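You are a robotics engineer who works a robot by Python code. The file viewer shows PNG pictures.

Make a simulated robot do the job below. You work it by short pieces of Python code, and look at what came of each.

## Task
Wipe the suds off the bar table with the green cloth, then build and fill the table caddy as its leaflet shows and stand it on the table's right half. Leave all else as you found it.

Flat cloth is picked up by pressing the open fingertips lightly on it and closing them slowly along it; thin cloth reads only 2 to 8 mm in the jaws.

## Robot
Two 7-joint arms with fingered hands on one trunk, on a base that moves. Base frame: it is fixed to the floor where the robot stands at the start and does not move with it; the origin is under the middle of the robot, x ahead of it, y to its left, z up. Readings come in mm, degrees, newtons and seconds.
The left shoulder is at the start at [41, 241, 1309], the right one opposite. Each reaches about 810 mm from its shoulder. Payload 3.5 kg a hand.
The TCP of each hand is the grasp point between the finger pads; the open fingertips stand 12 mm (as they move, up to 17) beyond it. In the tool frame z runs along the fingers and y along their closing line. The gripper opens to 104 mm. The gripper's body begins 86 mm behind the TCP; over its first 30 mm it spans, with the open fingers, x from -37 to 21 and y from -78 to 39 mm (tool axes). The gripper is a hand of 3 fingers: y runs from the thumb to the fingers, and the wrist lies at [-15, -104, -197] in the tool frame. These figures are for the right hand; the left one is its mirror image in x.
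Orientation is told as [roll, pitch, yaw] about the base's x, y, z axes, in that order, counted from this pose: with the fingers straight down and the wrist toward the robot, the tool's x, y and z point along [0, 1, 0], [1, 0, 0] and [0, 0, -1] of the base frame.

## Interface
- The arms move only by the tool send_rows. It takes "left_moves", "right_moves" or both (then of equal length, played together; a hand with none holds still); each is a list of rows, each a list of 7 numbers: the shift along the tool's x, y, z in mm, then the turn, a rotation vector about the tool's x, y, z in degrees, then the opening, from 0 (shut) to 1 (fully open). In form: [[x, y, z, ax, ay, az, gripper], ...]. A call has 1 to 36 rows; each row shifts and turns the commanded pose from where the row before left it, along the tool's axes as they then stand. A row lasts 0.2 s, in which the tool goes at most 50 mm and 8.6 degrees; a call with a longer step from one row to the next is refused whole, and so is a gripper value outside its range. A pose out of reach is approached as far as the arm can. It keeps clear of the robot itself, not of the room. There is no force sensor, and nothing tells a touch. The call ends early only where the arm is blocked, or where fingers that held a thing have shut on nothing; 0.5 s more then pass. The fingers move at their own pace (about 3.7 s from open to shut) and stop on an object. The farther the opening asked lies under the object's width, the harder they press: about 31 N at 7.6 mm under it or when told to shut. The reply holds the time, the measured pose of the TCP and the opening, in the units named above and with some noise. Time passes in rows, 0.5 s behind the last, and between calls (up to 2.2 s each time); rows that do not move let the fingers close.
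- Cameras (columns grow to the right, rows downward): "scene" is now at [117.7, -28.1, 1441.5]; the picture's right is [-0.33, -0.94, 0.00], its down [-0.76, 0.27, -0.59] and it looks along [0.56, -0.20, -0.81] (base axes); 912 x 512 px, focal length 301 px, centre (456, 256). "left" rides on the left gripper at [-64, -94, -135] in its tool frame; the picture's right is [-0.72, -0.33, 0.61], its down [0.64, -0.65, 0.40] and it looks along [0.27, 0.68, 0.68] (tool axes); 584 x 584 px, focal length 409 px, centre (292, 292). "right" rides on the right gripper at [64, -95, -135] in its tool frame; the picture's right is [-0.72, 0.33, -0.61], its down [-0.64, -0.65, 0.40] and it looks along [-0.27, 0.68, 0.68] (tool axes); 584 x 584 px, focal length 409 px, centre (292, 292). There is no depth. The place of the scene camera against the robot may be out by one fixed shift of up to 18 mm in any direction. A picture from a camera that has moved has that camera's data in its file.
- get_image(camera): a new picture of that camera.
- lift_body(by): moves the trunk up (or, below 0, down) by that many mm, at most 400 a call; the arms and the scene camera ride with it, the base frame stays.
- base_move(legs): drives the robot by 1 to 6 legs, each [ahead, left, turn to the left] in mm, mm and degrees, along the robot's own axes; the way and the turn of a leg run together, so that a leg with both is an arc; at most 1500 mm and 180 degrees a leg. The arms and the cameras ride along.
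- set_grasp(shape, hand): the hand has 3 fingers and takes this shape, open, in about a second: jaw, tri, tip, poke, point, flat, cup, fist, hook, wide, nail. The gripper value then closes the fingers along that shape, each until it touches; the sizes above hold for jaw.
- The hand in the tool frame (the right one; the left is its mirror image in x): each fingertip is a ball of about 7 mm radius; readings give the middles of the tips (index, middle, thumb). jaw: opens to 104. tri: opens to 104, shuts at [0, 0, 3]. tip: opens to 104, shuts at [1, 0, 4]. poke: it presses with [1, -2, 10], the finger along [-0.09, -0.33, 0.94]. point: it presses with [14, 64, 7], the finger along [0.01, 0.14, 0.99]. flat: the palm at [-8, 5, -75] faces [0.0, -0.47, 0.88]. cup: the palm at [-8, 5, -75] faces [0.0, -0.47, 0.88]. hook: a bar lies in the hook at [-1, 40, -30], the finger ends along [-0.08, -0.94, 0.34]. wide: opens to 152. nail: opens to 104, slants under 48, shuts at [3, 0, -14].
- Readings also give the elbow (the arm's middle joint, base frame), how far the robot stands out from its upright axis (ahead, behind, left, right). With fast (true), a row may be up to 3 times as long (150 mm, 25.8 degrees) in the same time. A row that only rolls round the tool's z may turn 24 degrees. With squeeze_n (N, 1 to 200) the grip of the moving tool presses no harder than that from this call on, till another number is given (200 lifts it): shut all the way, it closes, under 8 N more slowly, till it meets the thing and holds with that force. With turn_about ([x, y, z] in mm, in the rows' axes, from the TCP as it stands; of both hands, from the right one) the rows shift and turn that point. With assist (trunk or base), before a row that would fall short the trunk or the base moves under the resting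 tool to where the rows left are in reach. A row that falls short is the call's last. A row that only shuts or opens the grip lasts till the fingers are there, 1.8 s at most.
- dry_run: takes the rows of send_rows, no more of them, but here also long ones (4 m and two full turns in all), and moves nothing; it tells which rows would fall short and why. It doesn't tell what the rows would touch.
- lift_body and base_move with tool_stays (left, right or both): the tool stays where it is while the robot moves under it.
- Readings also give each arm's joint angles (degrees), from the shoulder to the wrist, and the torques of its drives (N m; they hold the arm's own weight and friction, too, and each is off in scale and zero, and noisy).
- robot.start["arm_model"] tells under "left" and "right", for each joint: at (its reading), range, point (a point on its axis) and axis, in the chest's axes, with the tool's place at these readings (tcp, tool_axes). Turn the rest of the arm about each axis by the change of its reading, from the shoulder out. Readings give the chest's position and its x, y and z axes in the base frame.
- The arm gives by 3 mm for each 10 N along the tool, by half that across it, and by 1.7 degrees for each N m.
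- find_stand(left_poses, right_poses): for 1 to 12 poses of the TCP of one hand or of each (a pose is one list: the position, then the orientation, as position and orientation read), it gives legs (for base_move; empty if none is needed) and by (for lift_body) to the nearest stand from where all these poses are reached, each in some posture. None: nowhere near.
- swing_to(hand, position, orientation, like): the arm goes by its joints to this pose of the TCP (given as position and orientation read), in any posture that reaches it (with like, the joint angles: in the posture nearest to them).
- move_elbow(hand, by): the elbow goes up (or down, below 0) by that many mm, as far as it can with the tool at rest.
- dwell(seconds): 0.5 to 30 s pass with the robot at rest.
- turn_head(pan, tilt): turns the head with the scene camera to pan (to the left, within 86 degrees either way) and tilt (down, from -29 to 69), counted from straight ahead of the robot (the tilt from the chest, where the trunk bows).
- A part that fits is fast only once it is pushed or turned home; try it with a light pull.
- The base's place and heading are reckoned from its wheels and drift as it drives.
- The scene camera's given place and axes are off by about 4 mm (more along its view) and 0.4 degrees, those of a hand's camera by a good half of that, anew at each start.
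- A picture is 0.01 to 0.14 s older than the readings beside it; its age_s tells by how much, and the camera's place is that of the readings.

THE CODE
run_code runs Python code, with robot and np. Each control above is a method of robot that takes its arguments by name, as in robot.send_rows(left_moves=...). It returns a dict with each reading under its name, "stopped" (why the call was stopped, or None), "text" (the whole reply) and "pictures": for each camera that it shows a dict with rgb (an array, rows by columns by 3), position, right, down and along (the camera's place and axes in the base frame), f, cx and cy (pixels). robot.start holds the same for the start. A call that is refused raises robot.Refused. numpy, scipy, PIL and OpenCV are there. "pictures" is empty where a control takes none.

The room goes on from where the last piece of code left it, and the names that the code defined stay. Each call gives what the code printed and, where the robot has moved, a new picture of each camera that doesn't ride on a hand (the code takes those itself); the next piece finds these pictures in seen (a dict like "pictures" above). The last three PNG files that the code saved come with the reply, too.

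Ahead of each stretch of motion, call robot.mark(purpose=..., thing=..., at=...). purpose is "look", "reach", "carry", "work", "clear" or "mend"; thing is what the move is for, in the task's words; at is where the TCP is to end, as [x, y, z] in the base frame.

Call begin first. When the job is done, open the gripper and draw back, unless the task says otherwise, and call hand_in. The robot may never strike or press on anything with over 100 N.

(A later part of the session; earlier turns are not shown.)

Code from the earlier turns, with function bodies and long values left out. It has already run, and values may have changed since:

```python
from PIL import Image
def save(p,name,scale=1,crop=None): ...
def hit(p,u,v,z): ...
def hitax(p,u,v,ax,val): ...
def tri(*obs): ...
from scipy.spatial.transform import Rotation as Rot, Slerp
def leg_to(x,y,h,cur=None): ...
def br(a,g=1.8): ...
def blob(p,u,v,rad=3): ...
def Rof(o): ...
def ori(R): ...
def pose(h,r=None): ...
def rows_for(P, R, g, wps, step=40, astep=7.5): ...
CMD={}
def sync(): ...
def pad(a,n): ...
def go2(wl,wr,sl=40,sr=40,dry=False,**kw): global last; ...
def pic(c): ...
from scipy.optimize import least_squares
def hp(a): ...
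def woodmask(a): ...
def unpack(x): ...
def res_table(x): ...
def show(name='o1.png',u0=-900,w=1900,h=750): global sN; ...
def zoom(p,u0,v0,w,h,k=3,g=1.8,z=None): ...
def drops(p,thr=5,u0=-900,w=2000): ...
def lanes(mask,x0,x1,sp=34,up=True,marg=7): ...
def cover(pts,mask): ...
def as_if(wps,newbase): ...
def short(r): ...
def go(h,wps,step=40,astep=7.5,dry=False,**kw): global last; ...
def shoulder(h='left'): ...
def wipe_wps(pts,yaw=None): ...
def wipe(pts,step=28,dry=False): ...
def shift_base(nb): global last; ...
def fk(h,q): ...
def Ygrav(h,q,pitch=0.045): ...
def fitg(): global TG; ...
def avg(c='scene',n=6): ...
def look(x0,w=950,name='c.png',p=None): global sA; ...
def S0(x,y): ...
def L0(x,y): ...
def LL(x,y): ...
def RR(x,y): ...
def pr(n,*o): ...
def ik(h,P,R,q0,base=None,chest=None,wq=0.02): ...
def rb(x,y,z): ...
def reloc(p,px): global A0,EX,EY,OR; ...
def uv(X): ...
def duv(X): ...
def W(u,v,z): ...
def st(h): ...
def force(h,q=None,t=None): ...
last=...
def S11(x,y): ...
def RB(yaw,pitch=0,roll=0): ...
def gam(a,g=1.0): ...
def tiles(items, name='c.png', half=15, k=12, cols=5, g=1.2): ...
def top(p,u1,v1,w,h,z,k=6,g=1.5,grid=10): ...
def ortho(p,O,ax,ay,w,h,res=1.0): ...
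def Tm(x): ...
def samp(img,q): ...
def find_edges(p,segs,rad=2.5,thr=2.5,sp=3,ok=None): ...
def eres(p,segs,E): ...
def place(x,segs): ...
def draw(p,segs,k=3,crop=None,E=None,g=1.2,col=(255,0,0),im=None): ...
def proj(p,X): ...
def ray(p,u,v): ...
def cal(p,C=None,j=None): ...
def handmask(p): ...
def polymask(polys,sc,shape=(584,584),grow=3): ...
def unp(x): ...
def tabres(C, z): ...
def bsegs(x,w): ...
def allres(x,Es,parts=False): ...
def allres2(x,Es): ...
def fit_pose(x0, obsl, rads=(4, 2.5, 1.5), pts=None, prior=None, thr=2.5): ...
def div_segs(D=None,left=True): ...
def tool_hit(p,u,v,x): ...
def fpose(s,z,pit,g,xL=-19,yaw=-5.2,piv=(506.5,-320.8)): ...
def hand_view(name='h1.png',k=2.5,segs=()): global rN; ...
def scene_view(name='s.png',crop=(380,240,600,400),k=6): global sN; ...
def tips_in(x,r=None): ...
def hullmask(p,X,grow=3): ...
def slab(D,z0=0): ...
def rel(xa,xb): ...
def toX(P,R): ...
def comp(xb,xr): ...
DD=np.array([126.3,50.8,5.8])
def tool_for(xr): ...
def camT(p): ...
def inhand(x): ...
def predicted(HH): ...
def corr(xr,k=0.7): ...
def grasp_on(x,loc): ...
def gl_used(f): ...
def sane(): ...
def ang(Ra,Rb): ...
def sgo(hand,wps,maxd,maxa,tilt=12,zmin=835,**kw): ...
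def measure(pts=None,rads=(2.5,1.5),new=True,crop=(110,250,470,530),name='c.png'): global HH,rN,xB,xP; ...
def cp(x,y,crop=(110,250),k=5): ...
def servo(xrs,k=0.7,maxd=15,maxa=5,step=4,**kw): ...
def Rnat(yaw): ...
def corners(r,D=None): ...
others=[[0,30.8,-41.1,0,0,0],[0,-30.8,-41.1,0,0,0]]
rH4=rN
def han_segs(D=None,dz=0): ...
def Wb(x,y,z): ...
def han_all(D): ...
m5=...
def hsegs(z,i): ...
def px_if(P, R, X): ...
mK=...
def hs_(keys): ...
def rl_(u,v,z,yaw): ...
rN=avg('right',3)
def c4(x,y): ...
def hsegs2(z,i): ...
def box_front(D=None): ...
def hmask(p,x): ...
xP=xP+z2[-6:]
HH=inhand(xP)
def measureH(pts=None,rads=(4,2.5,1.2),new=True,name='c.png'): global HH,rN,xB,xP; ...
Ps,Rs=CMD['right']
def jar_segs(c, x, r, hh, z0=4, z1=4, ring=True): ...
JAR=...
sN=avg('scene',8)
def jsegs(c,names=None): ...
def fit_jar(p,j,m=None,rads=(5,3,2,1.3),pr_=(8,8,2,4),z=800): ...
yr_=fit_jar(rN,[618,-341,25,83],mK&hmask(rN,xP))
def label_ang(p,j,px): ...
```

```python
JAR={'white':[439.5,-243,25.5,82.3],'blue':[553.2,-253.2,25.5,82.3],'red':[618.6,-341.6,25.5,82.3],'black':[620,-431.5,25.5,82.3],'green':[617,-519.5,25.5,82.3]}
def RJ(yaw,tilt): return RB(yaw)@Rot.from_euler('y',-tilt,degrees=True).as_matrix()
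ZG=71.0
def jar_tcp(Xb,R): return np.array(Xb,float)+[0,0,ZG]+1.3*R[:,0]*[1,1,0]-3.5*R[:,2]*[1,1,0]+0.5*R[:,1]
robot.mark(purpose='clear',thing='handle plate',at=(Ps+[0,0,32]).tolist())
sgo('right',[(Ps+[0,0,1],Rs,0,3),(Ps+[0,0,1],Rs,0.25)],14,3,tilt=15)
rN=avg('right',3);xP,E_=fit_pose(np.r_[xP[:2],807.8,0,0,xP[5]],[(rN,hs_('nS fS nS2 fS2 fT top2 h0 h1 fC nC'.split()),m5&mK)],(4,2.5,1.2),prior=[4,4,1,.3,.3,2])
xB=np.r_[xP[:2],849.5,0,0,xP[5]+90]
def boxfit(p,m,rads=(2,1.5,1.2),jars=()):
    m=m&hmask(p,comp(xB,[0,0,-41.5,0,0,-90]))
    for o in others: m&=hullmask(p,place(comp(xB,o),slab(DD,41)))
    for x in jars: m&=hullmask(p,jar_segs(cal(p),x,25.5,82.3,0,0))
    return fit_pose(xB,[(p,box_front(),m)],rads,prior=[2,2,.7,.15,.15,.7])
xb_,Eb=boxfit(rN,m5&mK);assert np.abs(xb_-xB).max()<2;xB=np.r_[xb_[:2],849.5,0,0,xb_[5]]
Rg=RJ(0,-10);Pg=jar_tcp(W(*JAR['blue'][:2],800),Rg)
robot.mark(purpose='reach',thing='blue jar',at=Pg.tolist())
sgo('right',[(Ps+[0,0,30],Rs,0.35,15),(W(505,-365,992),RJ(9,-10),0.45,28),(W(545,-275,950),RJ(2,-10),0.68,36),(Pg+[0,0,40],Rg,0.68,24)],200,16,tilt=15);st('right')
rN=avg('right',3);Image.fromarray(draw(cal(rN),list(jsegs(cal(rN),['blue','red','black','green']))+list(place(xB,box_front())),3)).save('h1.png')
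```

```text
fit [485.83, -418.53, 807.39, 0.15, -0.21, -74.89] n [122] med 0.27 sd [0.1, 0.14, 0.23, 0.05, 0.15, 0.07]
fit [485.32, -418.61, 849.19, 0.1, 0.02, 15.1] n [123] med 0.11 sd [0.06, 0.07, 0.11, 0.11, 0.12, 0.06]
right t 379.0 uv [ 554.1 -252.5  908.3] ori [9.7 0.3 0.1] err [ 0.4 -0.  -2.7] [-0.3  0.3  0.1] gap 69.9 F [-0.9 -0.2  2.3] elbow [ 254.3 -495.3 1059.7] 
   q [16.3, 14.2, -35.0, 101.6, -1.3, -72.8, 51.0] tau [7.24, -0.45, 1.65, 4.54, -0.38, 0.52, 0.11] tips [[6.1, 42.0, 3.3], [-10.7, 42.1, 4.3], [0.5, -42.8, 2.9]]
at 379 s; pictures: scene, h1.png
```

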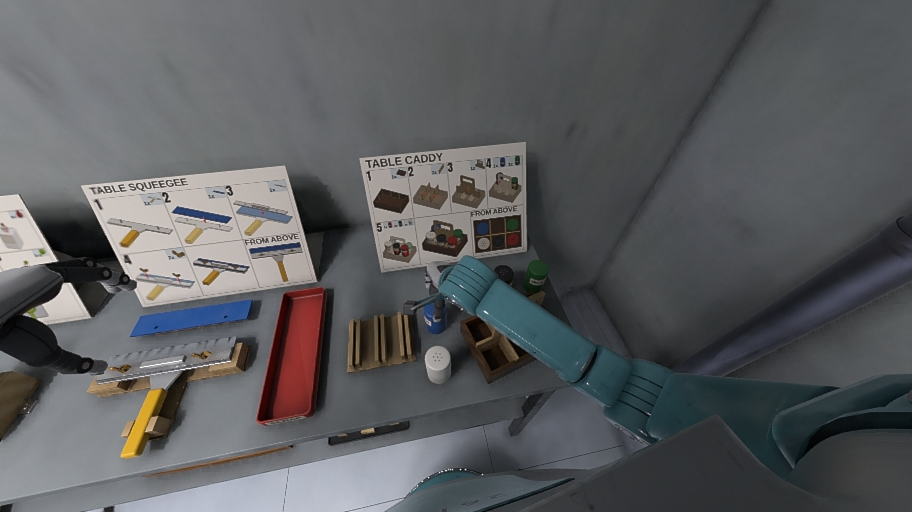

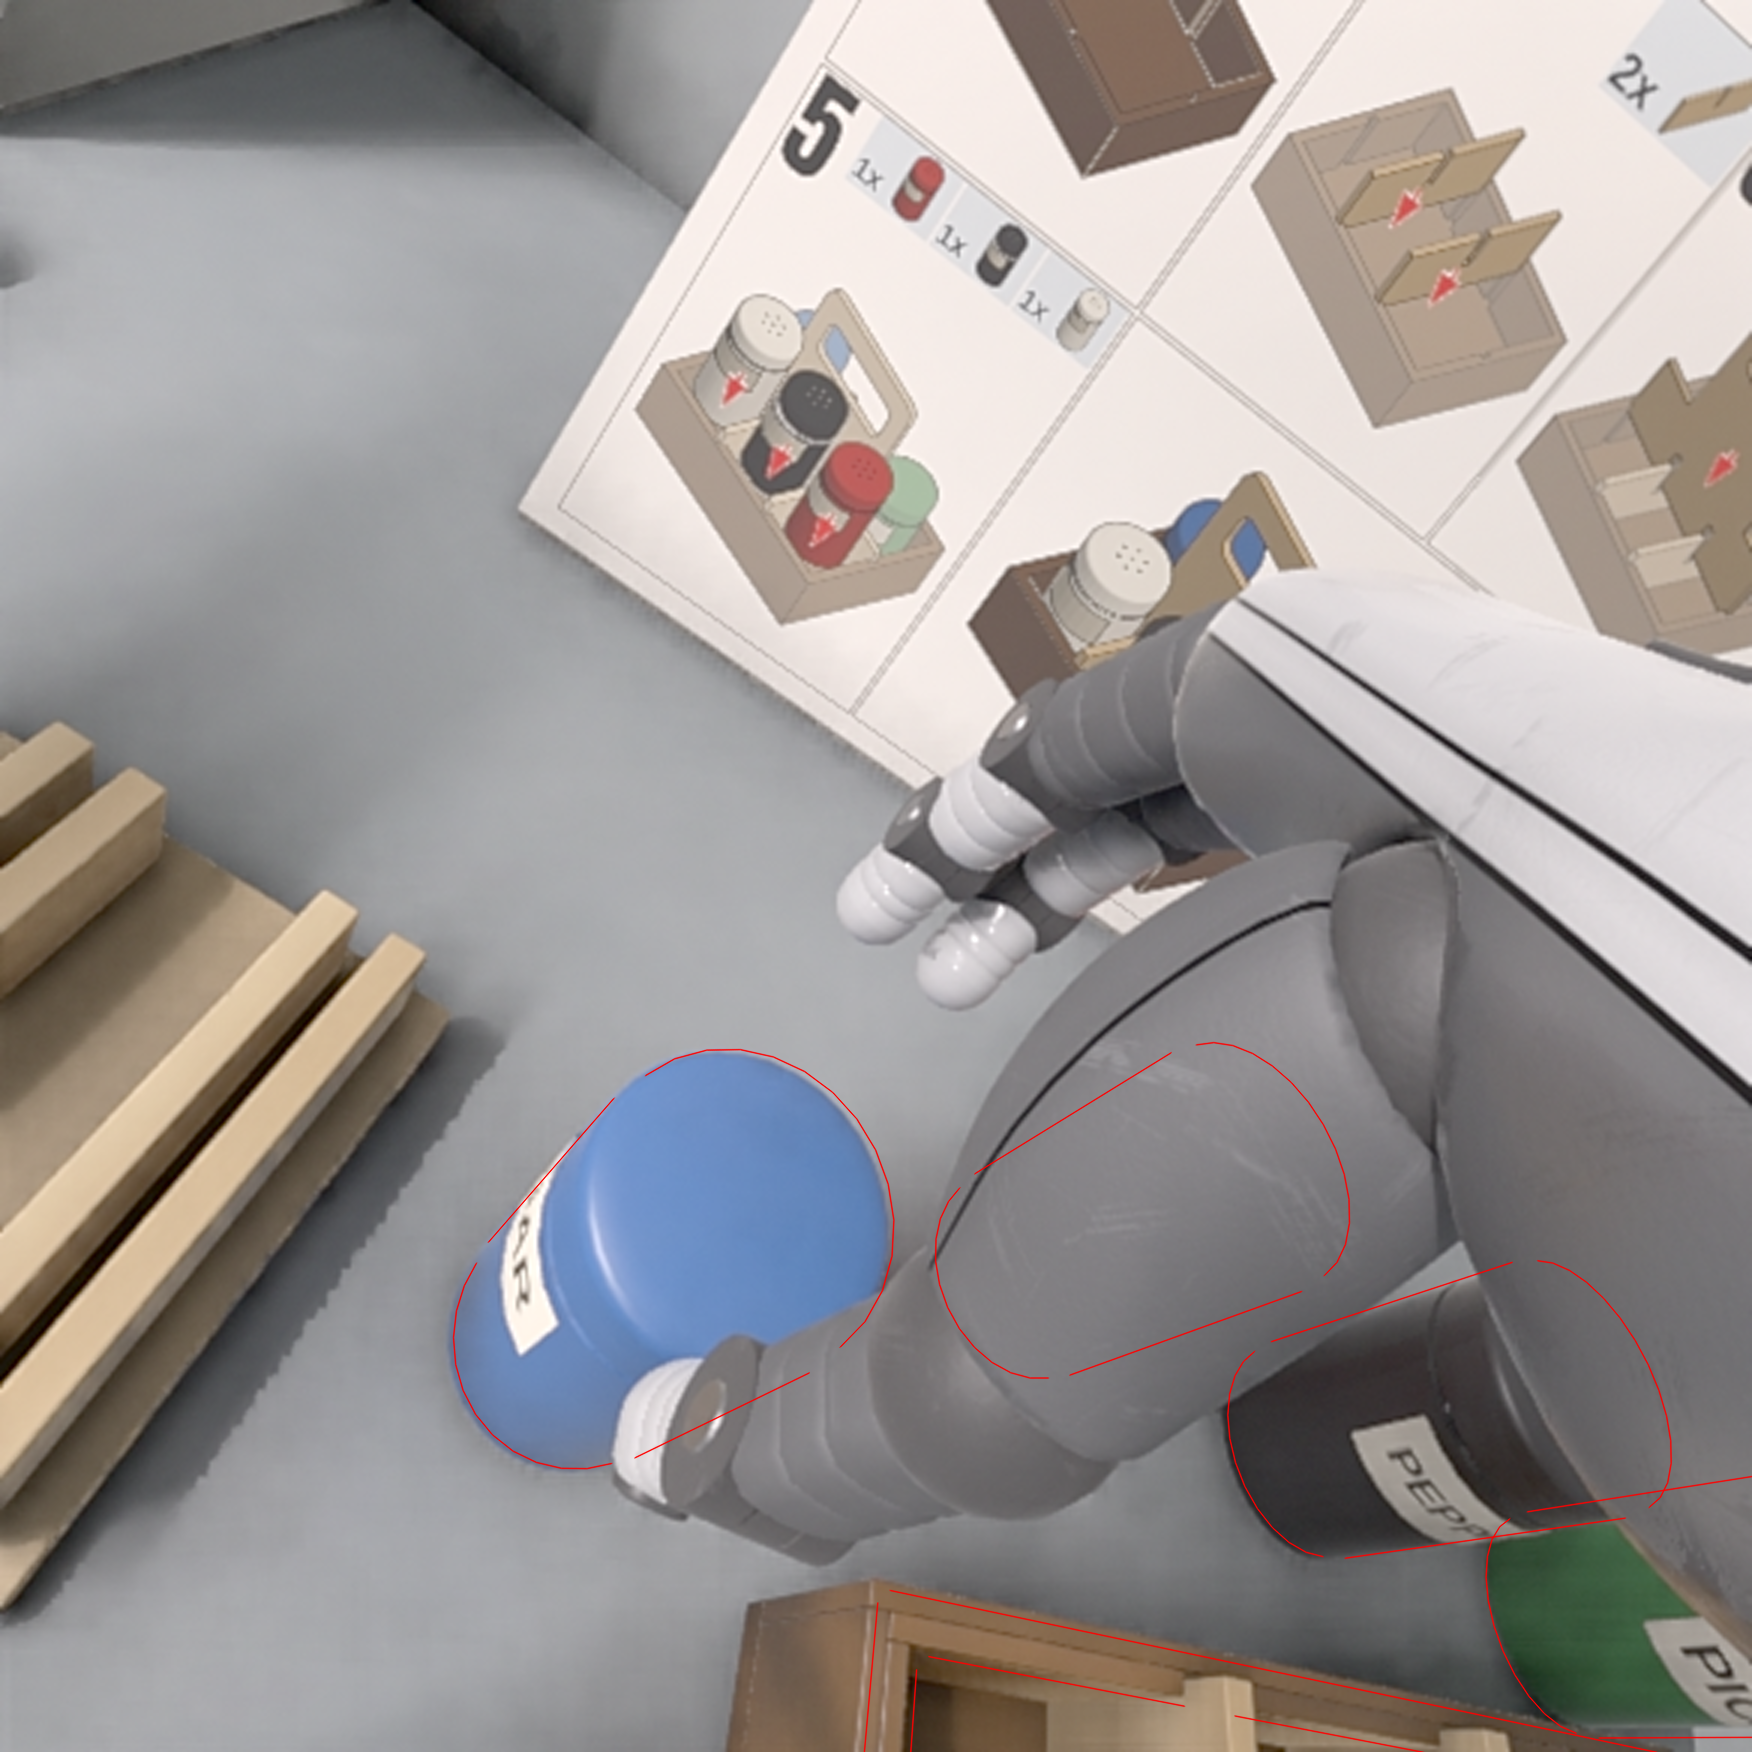

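```python
CELL={'blue':(31.25,61.6),'green':(31.25,-61.6),'black':(-31.25,0),'red':(-31.25,-61.6),'white':(-31.25,61.6)}
sgo('right',[(Pg+[0,0,12],Rg,0.66,15),(Pg+[0,0,1],Rg,0.6,6),(Pg+[0,0,1],Rg,0.0)],45,2,tilt=15,squeeze_n=15);st('right')
assert 44<last['right_finger_gap']<54
robot.mark(purpose='carry',thing='blue jar',at=Wb(*CELL['blue'],879).tolist())
sgo('right',[(Pg+[0,0,12],Rg,0,6),(Pg+[0,0,40],Rg,0,15)],45,2,tilt=15,squeeze_n=16);st('right')
rN=avg('right',3)
def jar_guess():
    P,R=pose('right');return np.r_[uv(P-jar_tcp([0,0,0],R)),0,0,0]
xJ=jar_guess()
Image.fromarray(draw(cal(rN),jar_segs(cal(rN),xJ,25.5,82.3),3)).save('h1.png')
```

```text
right t 381.8 uv [ 552.2 -254.3  869.5] ori [9.7 0.2 0.1] err [-1.5 -1.8 -2.5] [-0.3  0.2  0.1] gap 43.4 F [-3.  -1.8  4.7] elbow [ 247.9 -496.7 1053.7] 
   q [14.6, 13.7, -35.5, 95.3, -3.2, -65.5, 52.0] tau [7.16, -0.87, 1.78, 4.17, -0.31, 0.79, 0.09] tips [[7.3, 27.8, 4.2], [-11.3, 27.3, 3.6], [-0.8, -30.9, 2.6]]
Traceback (most recent call last):
  File "code126", line 3, in <module>
    assert 44<last['right_finger_gap']<54
           ^^^^^^^^^^^^^^^^^^^^^^^^^^^^^^
AssertionError
at 382 s; pictures: scene
```

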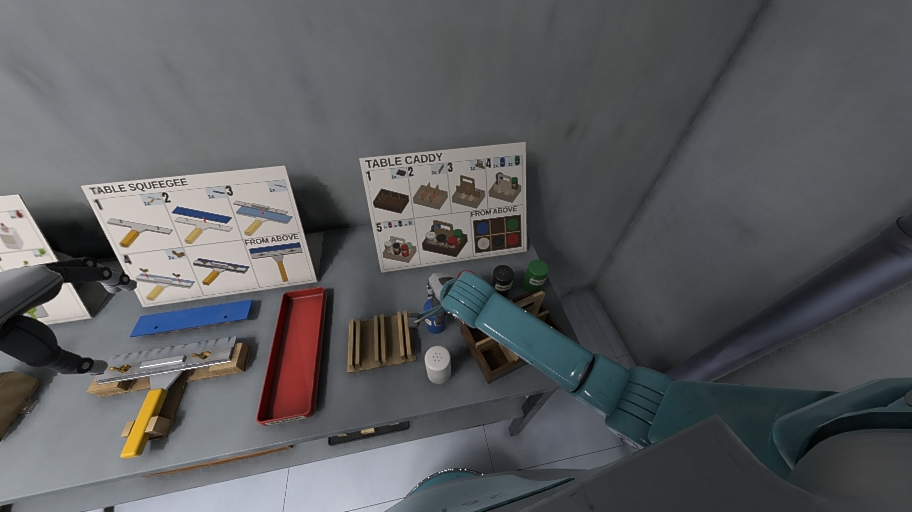

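```python
rJ0=avg('right',3)
robot.mark(purpose='carry',thing='blue jar',at=Wb(*CELL['blue'],879).tolist())
sgo('right',[(Pg+[0,0,12],Rg,0,6),(Pg+[0,0,45],Rg,0,17)],50,2,tilt=15,squeeze_n=16);st('right')
rN=avg('right',3)
def jar_guess():
    P,R=pose('right');return np.r_[uv(P-jar_tcp([0,0,0],R)),0,0,0]
xJ=jar_guess()+[0,0,1,0,0,0]
Image.fromarray(np.hstack([draw(cal(rJ0),jsegs(cal(rJ0),['blue']),3.5,(130,250,400,540)),draw(cal(rN),jar_segs(cal(rN),xJ,25.5,82.3),3.5,(130,250,400,540))])).save('h1.png')
```

```text
right t 383.0 uv [ 554.1 -253.5  914.5] ori [9.7 0.2 0.1] err [ 0.4 -1.  -1.5] [-0.3  0.2  0.1] gap 42.8 F [-1.  -0.7  2. ] elbow [ 256.7 -499.  1060.1] 
   q [16.2, 14.0, -34.2, 102.8, -1.2, -74.0, 50.1] tau [7.46, -0.51, 2.16, 4.66, -0.24, 0.67, 0.04] tips [[7.3, 27.8, 4.2], [-11.3, 27.3, 3.6], [-0.8, -30.9, 2.6]]
at 383 s; pictures: scene, h1.png
```

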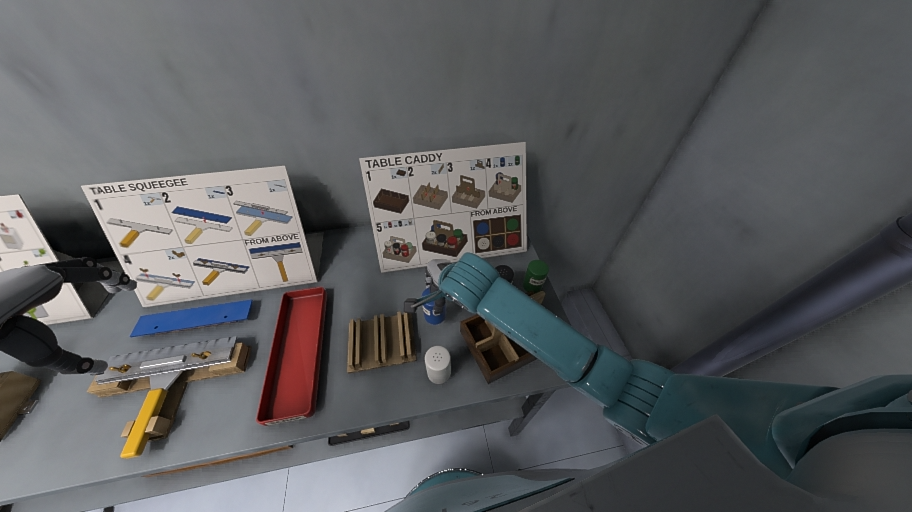

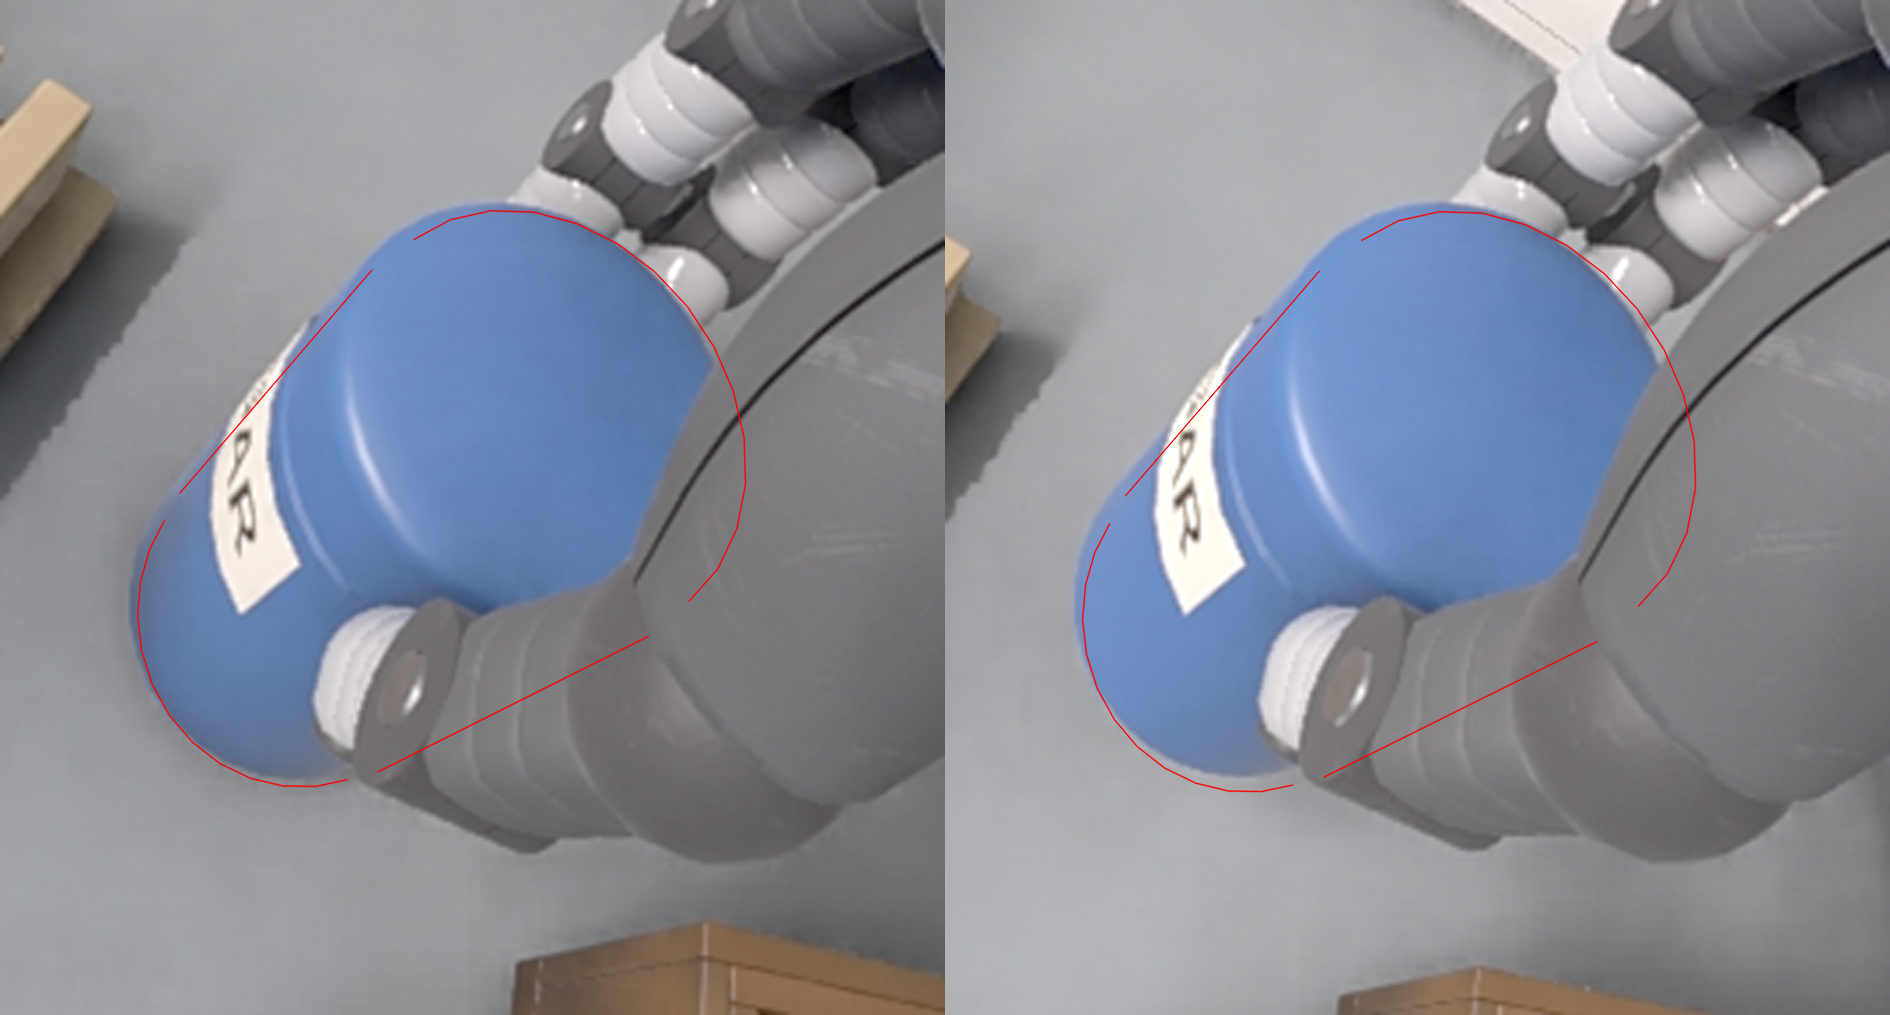

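```python
mJ=polymask([[(130+x/3.5,250+y/3.5) for x,y in [(308,705),(335,625),(440,592),(630,570),(705,370),(662,282),(618,232),(505,200),(545,130),(680,0),(945,-150),(1600,-200),(1600,1000),(1230,560),(860,810),(770,868),(520,858),(345,775)]]],1,grow=2)
def jarfit(x0,rads=(6,4,2,1.3),name='j.png',extra=()):
    global xP,HH
    c=cal(rN);y=np.array(x0,float);f=lambda y:jar_segs(c,y,25.5,82.3)
    for rad in rads:
        E=find_edges(c,f(y),rad,2.0,ok=mJ);s=least_squares(lambda y:np.r_[eres(c,f(y),E)/.4,(y-x0)/[4,4,.7,1.5,1.5,.01]],y,loss='soft_l1');y=s.x
    print('jar',y.round(1).tolist(),'change',(y-x0).round(1).tolist(),len(E),round(float(np.median(abs(s.fun)))*.4,2),'rel',rel(y,xB).round(1).tolist())
    Image.fromarray(draw(c,list(f(y))+list(extra),3,None,E)).save(name)
    assert len(E)>40 and np.abs(y-x0).max()<6
    xP=y;HH=inhand(y)
jarfit(xJ)
cx,cy=CELL['blue']
servo([[92,122,12,0,0,35,12],[55,82,24,0,0,86,12],[cx+1,cy,24,0,0,90,12],[cx+.5,cy,17,0,0,90,7]],k=0.5,maxd=130,maxa=110,astep=8,tilt=15)
rN=avg('right',3);jarfit(predicted(HH),extra=list(place(xB,box_front()))+list(place(comp(xB,[0,0,-41.5,0,0,90]),han_segs())))
```

```text
jar [555.1, -252.2, 843.5, 0.6, 0.1, 0.0] change [1.5, 1.9, -1.0, 0.6, 0.1, 0.0] 67 0.28 rel [110.7, 142.5, -6.0, 0.6, 0.1, -15.1]
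right t 387.3 uv [ 498.9 -351.8  938. ] ori [  9.4   0.2 105.3] err [-1.4  0.3 -0.3] [-0.2  0.1  0.1] gap 42.8 F [ 0.2 -1.1  1.5] elbow [ 343.8 -599.9 1149. ] 
   q [38.5, 38.4, -45.3, 84.4, 87.7, -82.7, -65.7] tau [9.54, 2.92, 4.83, 2.64, 0.75, 0.14, 0.05] tips [[4.7, 28.0, 3.4], [-11.3, 27.3, 3.6], [-0.8, -30.9, 2.6]]
jar [494.7, -357.7, 887.4, 1.9, -7.0, 105.3] change [-2.8, -6.6, 18.8, 1.7, -7.1, 0.0] 37 0.45 rel [24.9, 56.4, 37.9, 1.9, -7.0, 90.2]
Traceback (most recent call last):
  File "code128", line 14, in <module>
    rN=avg('right',3);jarfit(predicted(HH),extra=list(place(xB,box_front()))+list(place(comp(xB,[0,0,-41.5,0,0,90]),han_segs())))
                      ~~~~~~^^^^^^^^^^^^^^^^^^^^^^^^^^^^^^^^^^^^^^^^^^^^^^^^^^^^^^^^^^^^^^^^^^^^^^^^^^^^^^^^^^^^^^^^^^^^^^^^^^^^^
  File "code128", line 9, in jarfit
    assert len(E)>40 and np.abs(y-x0).max()<6
           ^^^^^^^^^^^^^^^^^^^^^^^^^^^^^^^^^^
AssertionError
at 387 s; pictures: scene, j.png
```

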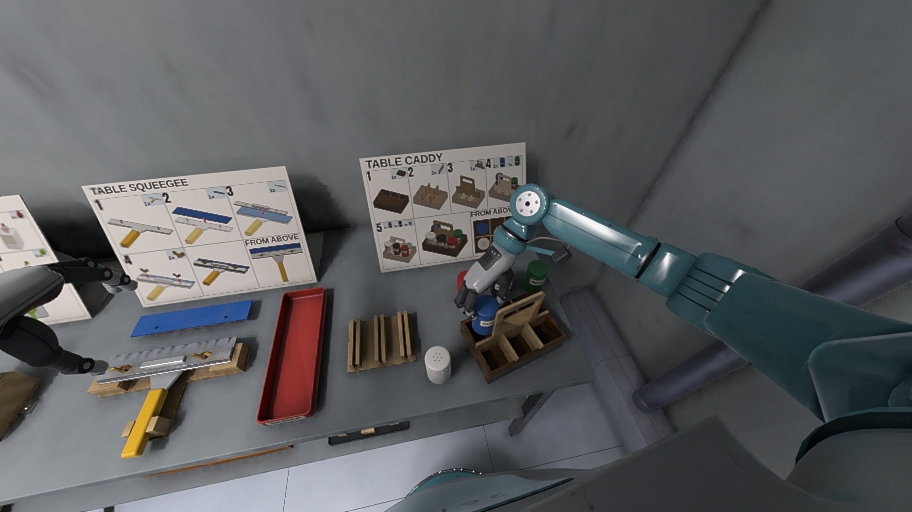

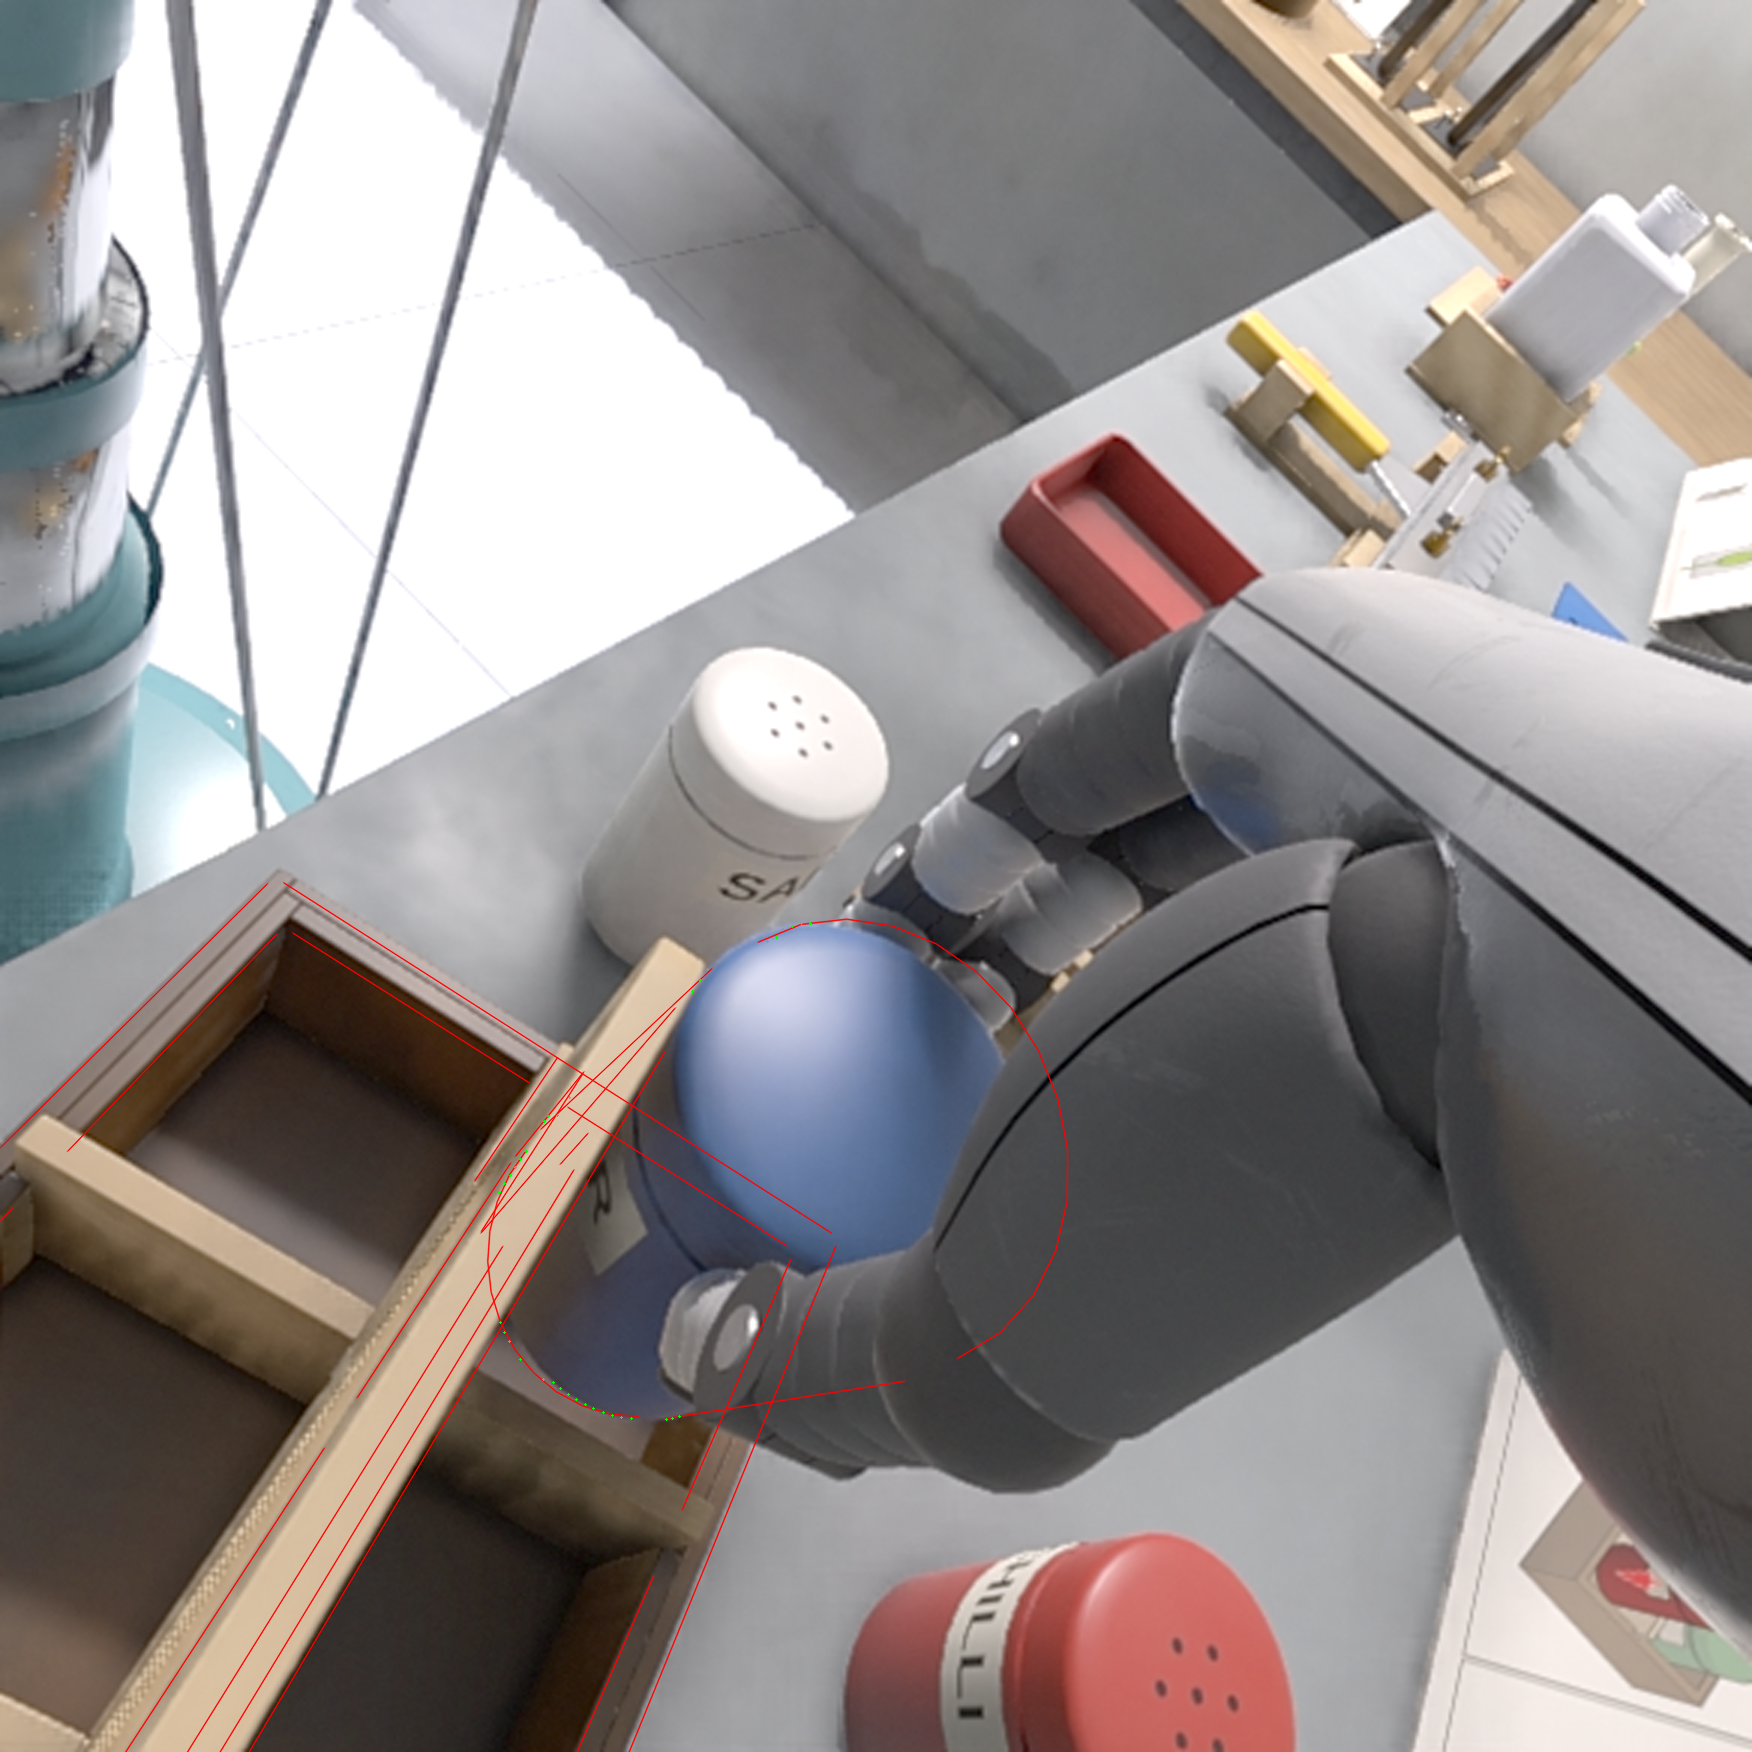

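```python
placed=[]
def jarmeas(new=True,name='j.png',rads=(3,2,1.3),crop=None):
    global xP,HH,rN,xB
    if new: rN=avg('right',3)
    x0=predicted(HH);c=cal(rN);y=np.array(x0,float);f=lambda y:jar_segs(c,y,25.5,82.3)
    m=mJ.copy();Pb,Rb=Tm(xB)
    if (Rb.T@(np.array(c['position'])-Pb))[0]*rel(x0,xB)[0]<100: m&=hmask(rN,comp(xB,[0,0,-41.5,0,0,-90]))
    for rad in rads:
        E=find_edges(c,f(y),rad,2.0,ok=m);s=least_squares(lambda y:np.r_[eres(c,f(y),E)/.4,np.tile((y-x0)/[2,2,.7,1.5,1.5,.01]/3,9)],y,loss='soft_l1');y=s.x
    xb,Eb=boxfit(rN,mJ,(3,2,1.2),[y]+[comp(xB,[*CELL[n],-41.3,0,0,0]) for n in placed])
    Image.fromarray(draw(c,list(f(y))+list(place(xb,box_front())),3,crop,np.vstack([E,Eb[0]]))).save(name)
    print('jar change',(y-x0).round(1).tolist(),len(E),round(float(np.median(abs(s.fun[:len(E)])))*.4,2),'box change',(xb-xB).round(1).tolist(),'rel',rel(y,xb).round(1).tolist())
    assert np.abs(y-x0).max()<4 and np.abs(xb-xB).max()<3
    xP=y;HH=inhand(y);xB=xb;return rel(y,xb)
r_=jarmeas(False)
yw_=fit_jar(rN,JAR['white'],mJ&hmask(rN,comp(xB,[0,0,-41.5,0,0,-90]))&hullmask(rN,jar_segs(cal(rN),xP,25.5,82.3,0,0)),pr_=(8,8,.5,1))
```

```text
fit [484.14, -416.3, 849.72, -0.1, 0.03, 15.21] n [93] med 0.1 sd [0.09, 0.18, 0.21, 0.17, 0.14, 0.1]
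jar change [1.1, -0.0, 0.1, -1.1, -0.2, 0.0] 29 0.19 box change [-1.2, 2.3, 0.2, -0.1, 0.0, 0.1] rel [31.0, 59.1, 19.1, -0.9, -0.2, 90.1]
  jar [438.4, -242.4, 24.8, 83.7] 75 0.27
at 387 s; pictures: j.png
```

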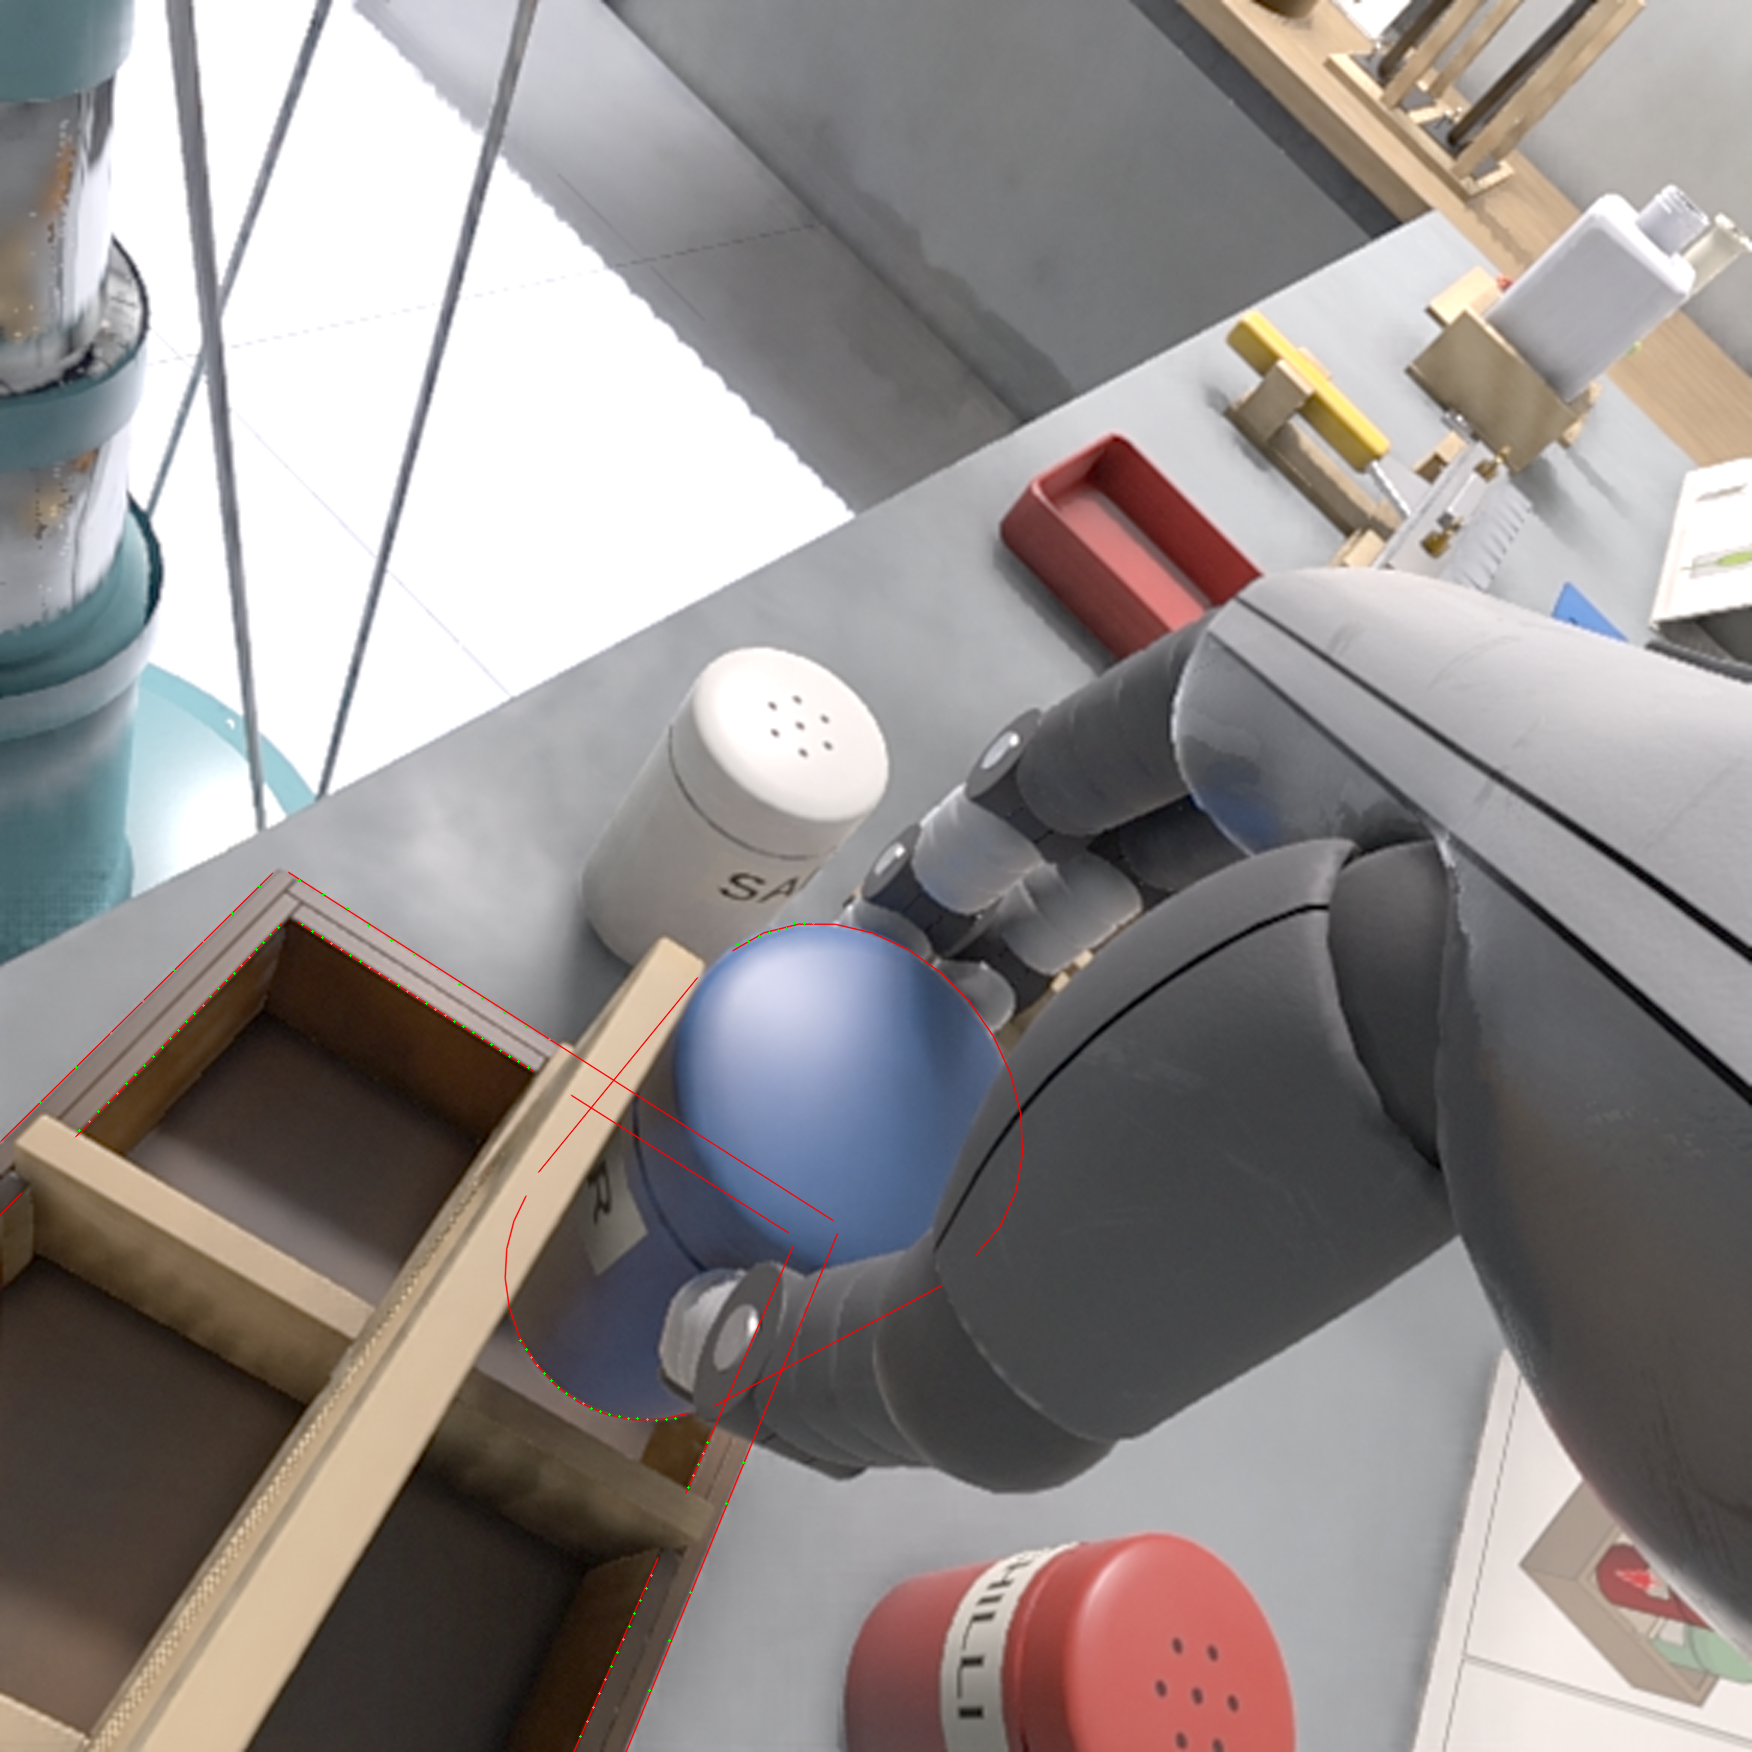

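```python
JAR['white'][:2]=yw_[:2]
def lower(n,r,dx=0.2):
    cx,cy=CELL[n];cx+=dx*np.sign(cx);assert abs(r[0]-cx)<5 and abs(r[1]-cy)<5 and 11<r[2]<26
    f0=force('right')[2];o=[r[3]*.5,r[4]*.5,r[5]]
    wps=[(*corr([cx,cy,z,*o],0),0,s) for z,s in ((13,4),(-4,6),(-36,11),(-42,3))]
    sgo('right',wps[:2],32,3,tilt=18);df=force('right')[2]-f0;print('df',df);assert df<4
    sgo('right',wps[2:],42,2,tilt=18);st('right')
lower('blue',r_);r_=jarmeas()
```

```text
df -1.36171140663646
right t 390.1 uv [ 500.  -348.4  878.3] ori [  9.7   0.2 105.3] err [-0.6  1.   1.2] [-0.1 -0.   0.1] gap 43.2 F [-0.4 -0.7  3.7] elbow [ 338.4 -576.5 1134.4] 
   q [36.5, 33.2, -47.0, 72.8, 85.2, -78.6, -74.4] tau [9.24, 3.16, 3.47, 2.89, 0.4, 0.16, 0.05] tips [[4.7, 28.0, 3.4], [-11.3, 27.3, 3.6], [-0.8, -30.9, 2.6]]
fit [484.35, -416.75, 849.51, -0.27, -0.02, 15.29] n [84] med 0.15 sd [0.11, 0.28, 0.17, 0.24, 0.14, 0.11]
jar change [-1.7, -0.6, -0.0, -0.1, 0.0, -0.0] 8 0.22 box change [0.2, -0.4, -0.2, -0.2, -0.1, 0.1] rel [31.1, 61.0, -41.4, -0.8, -0.3, 90.0]
at 390 s; pictures: scene, j.png
```

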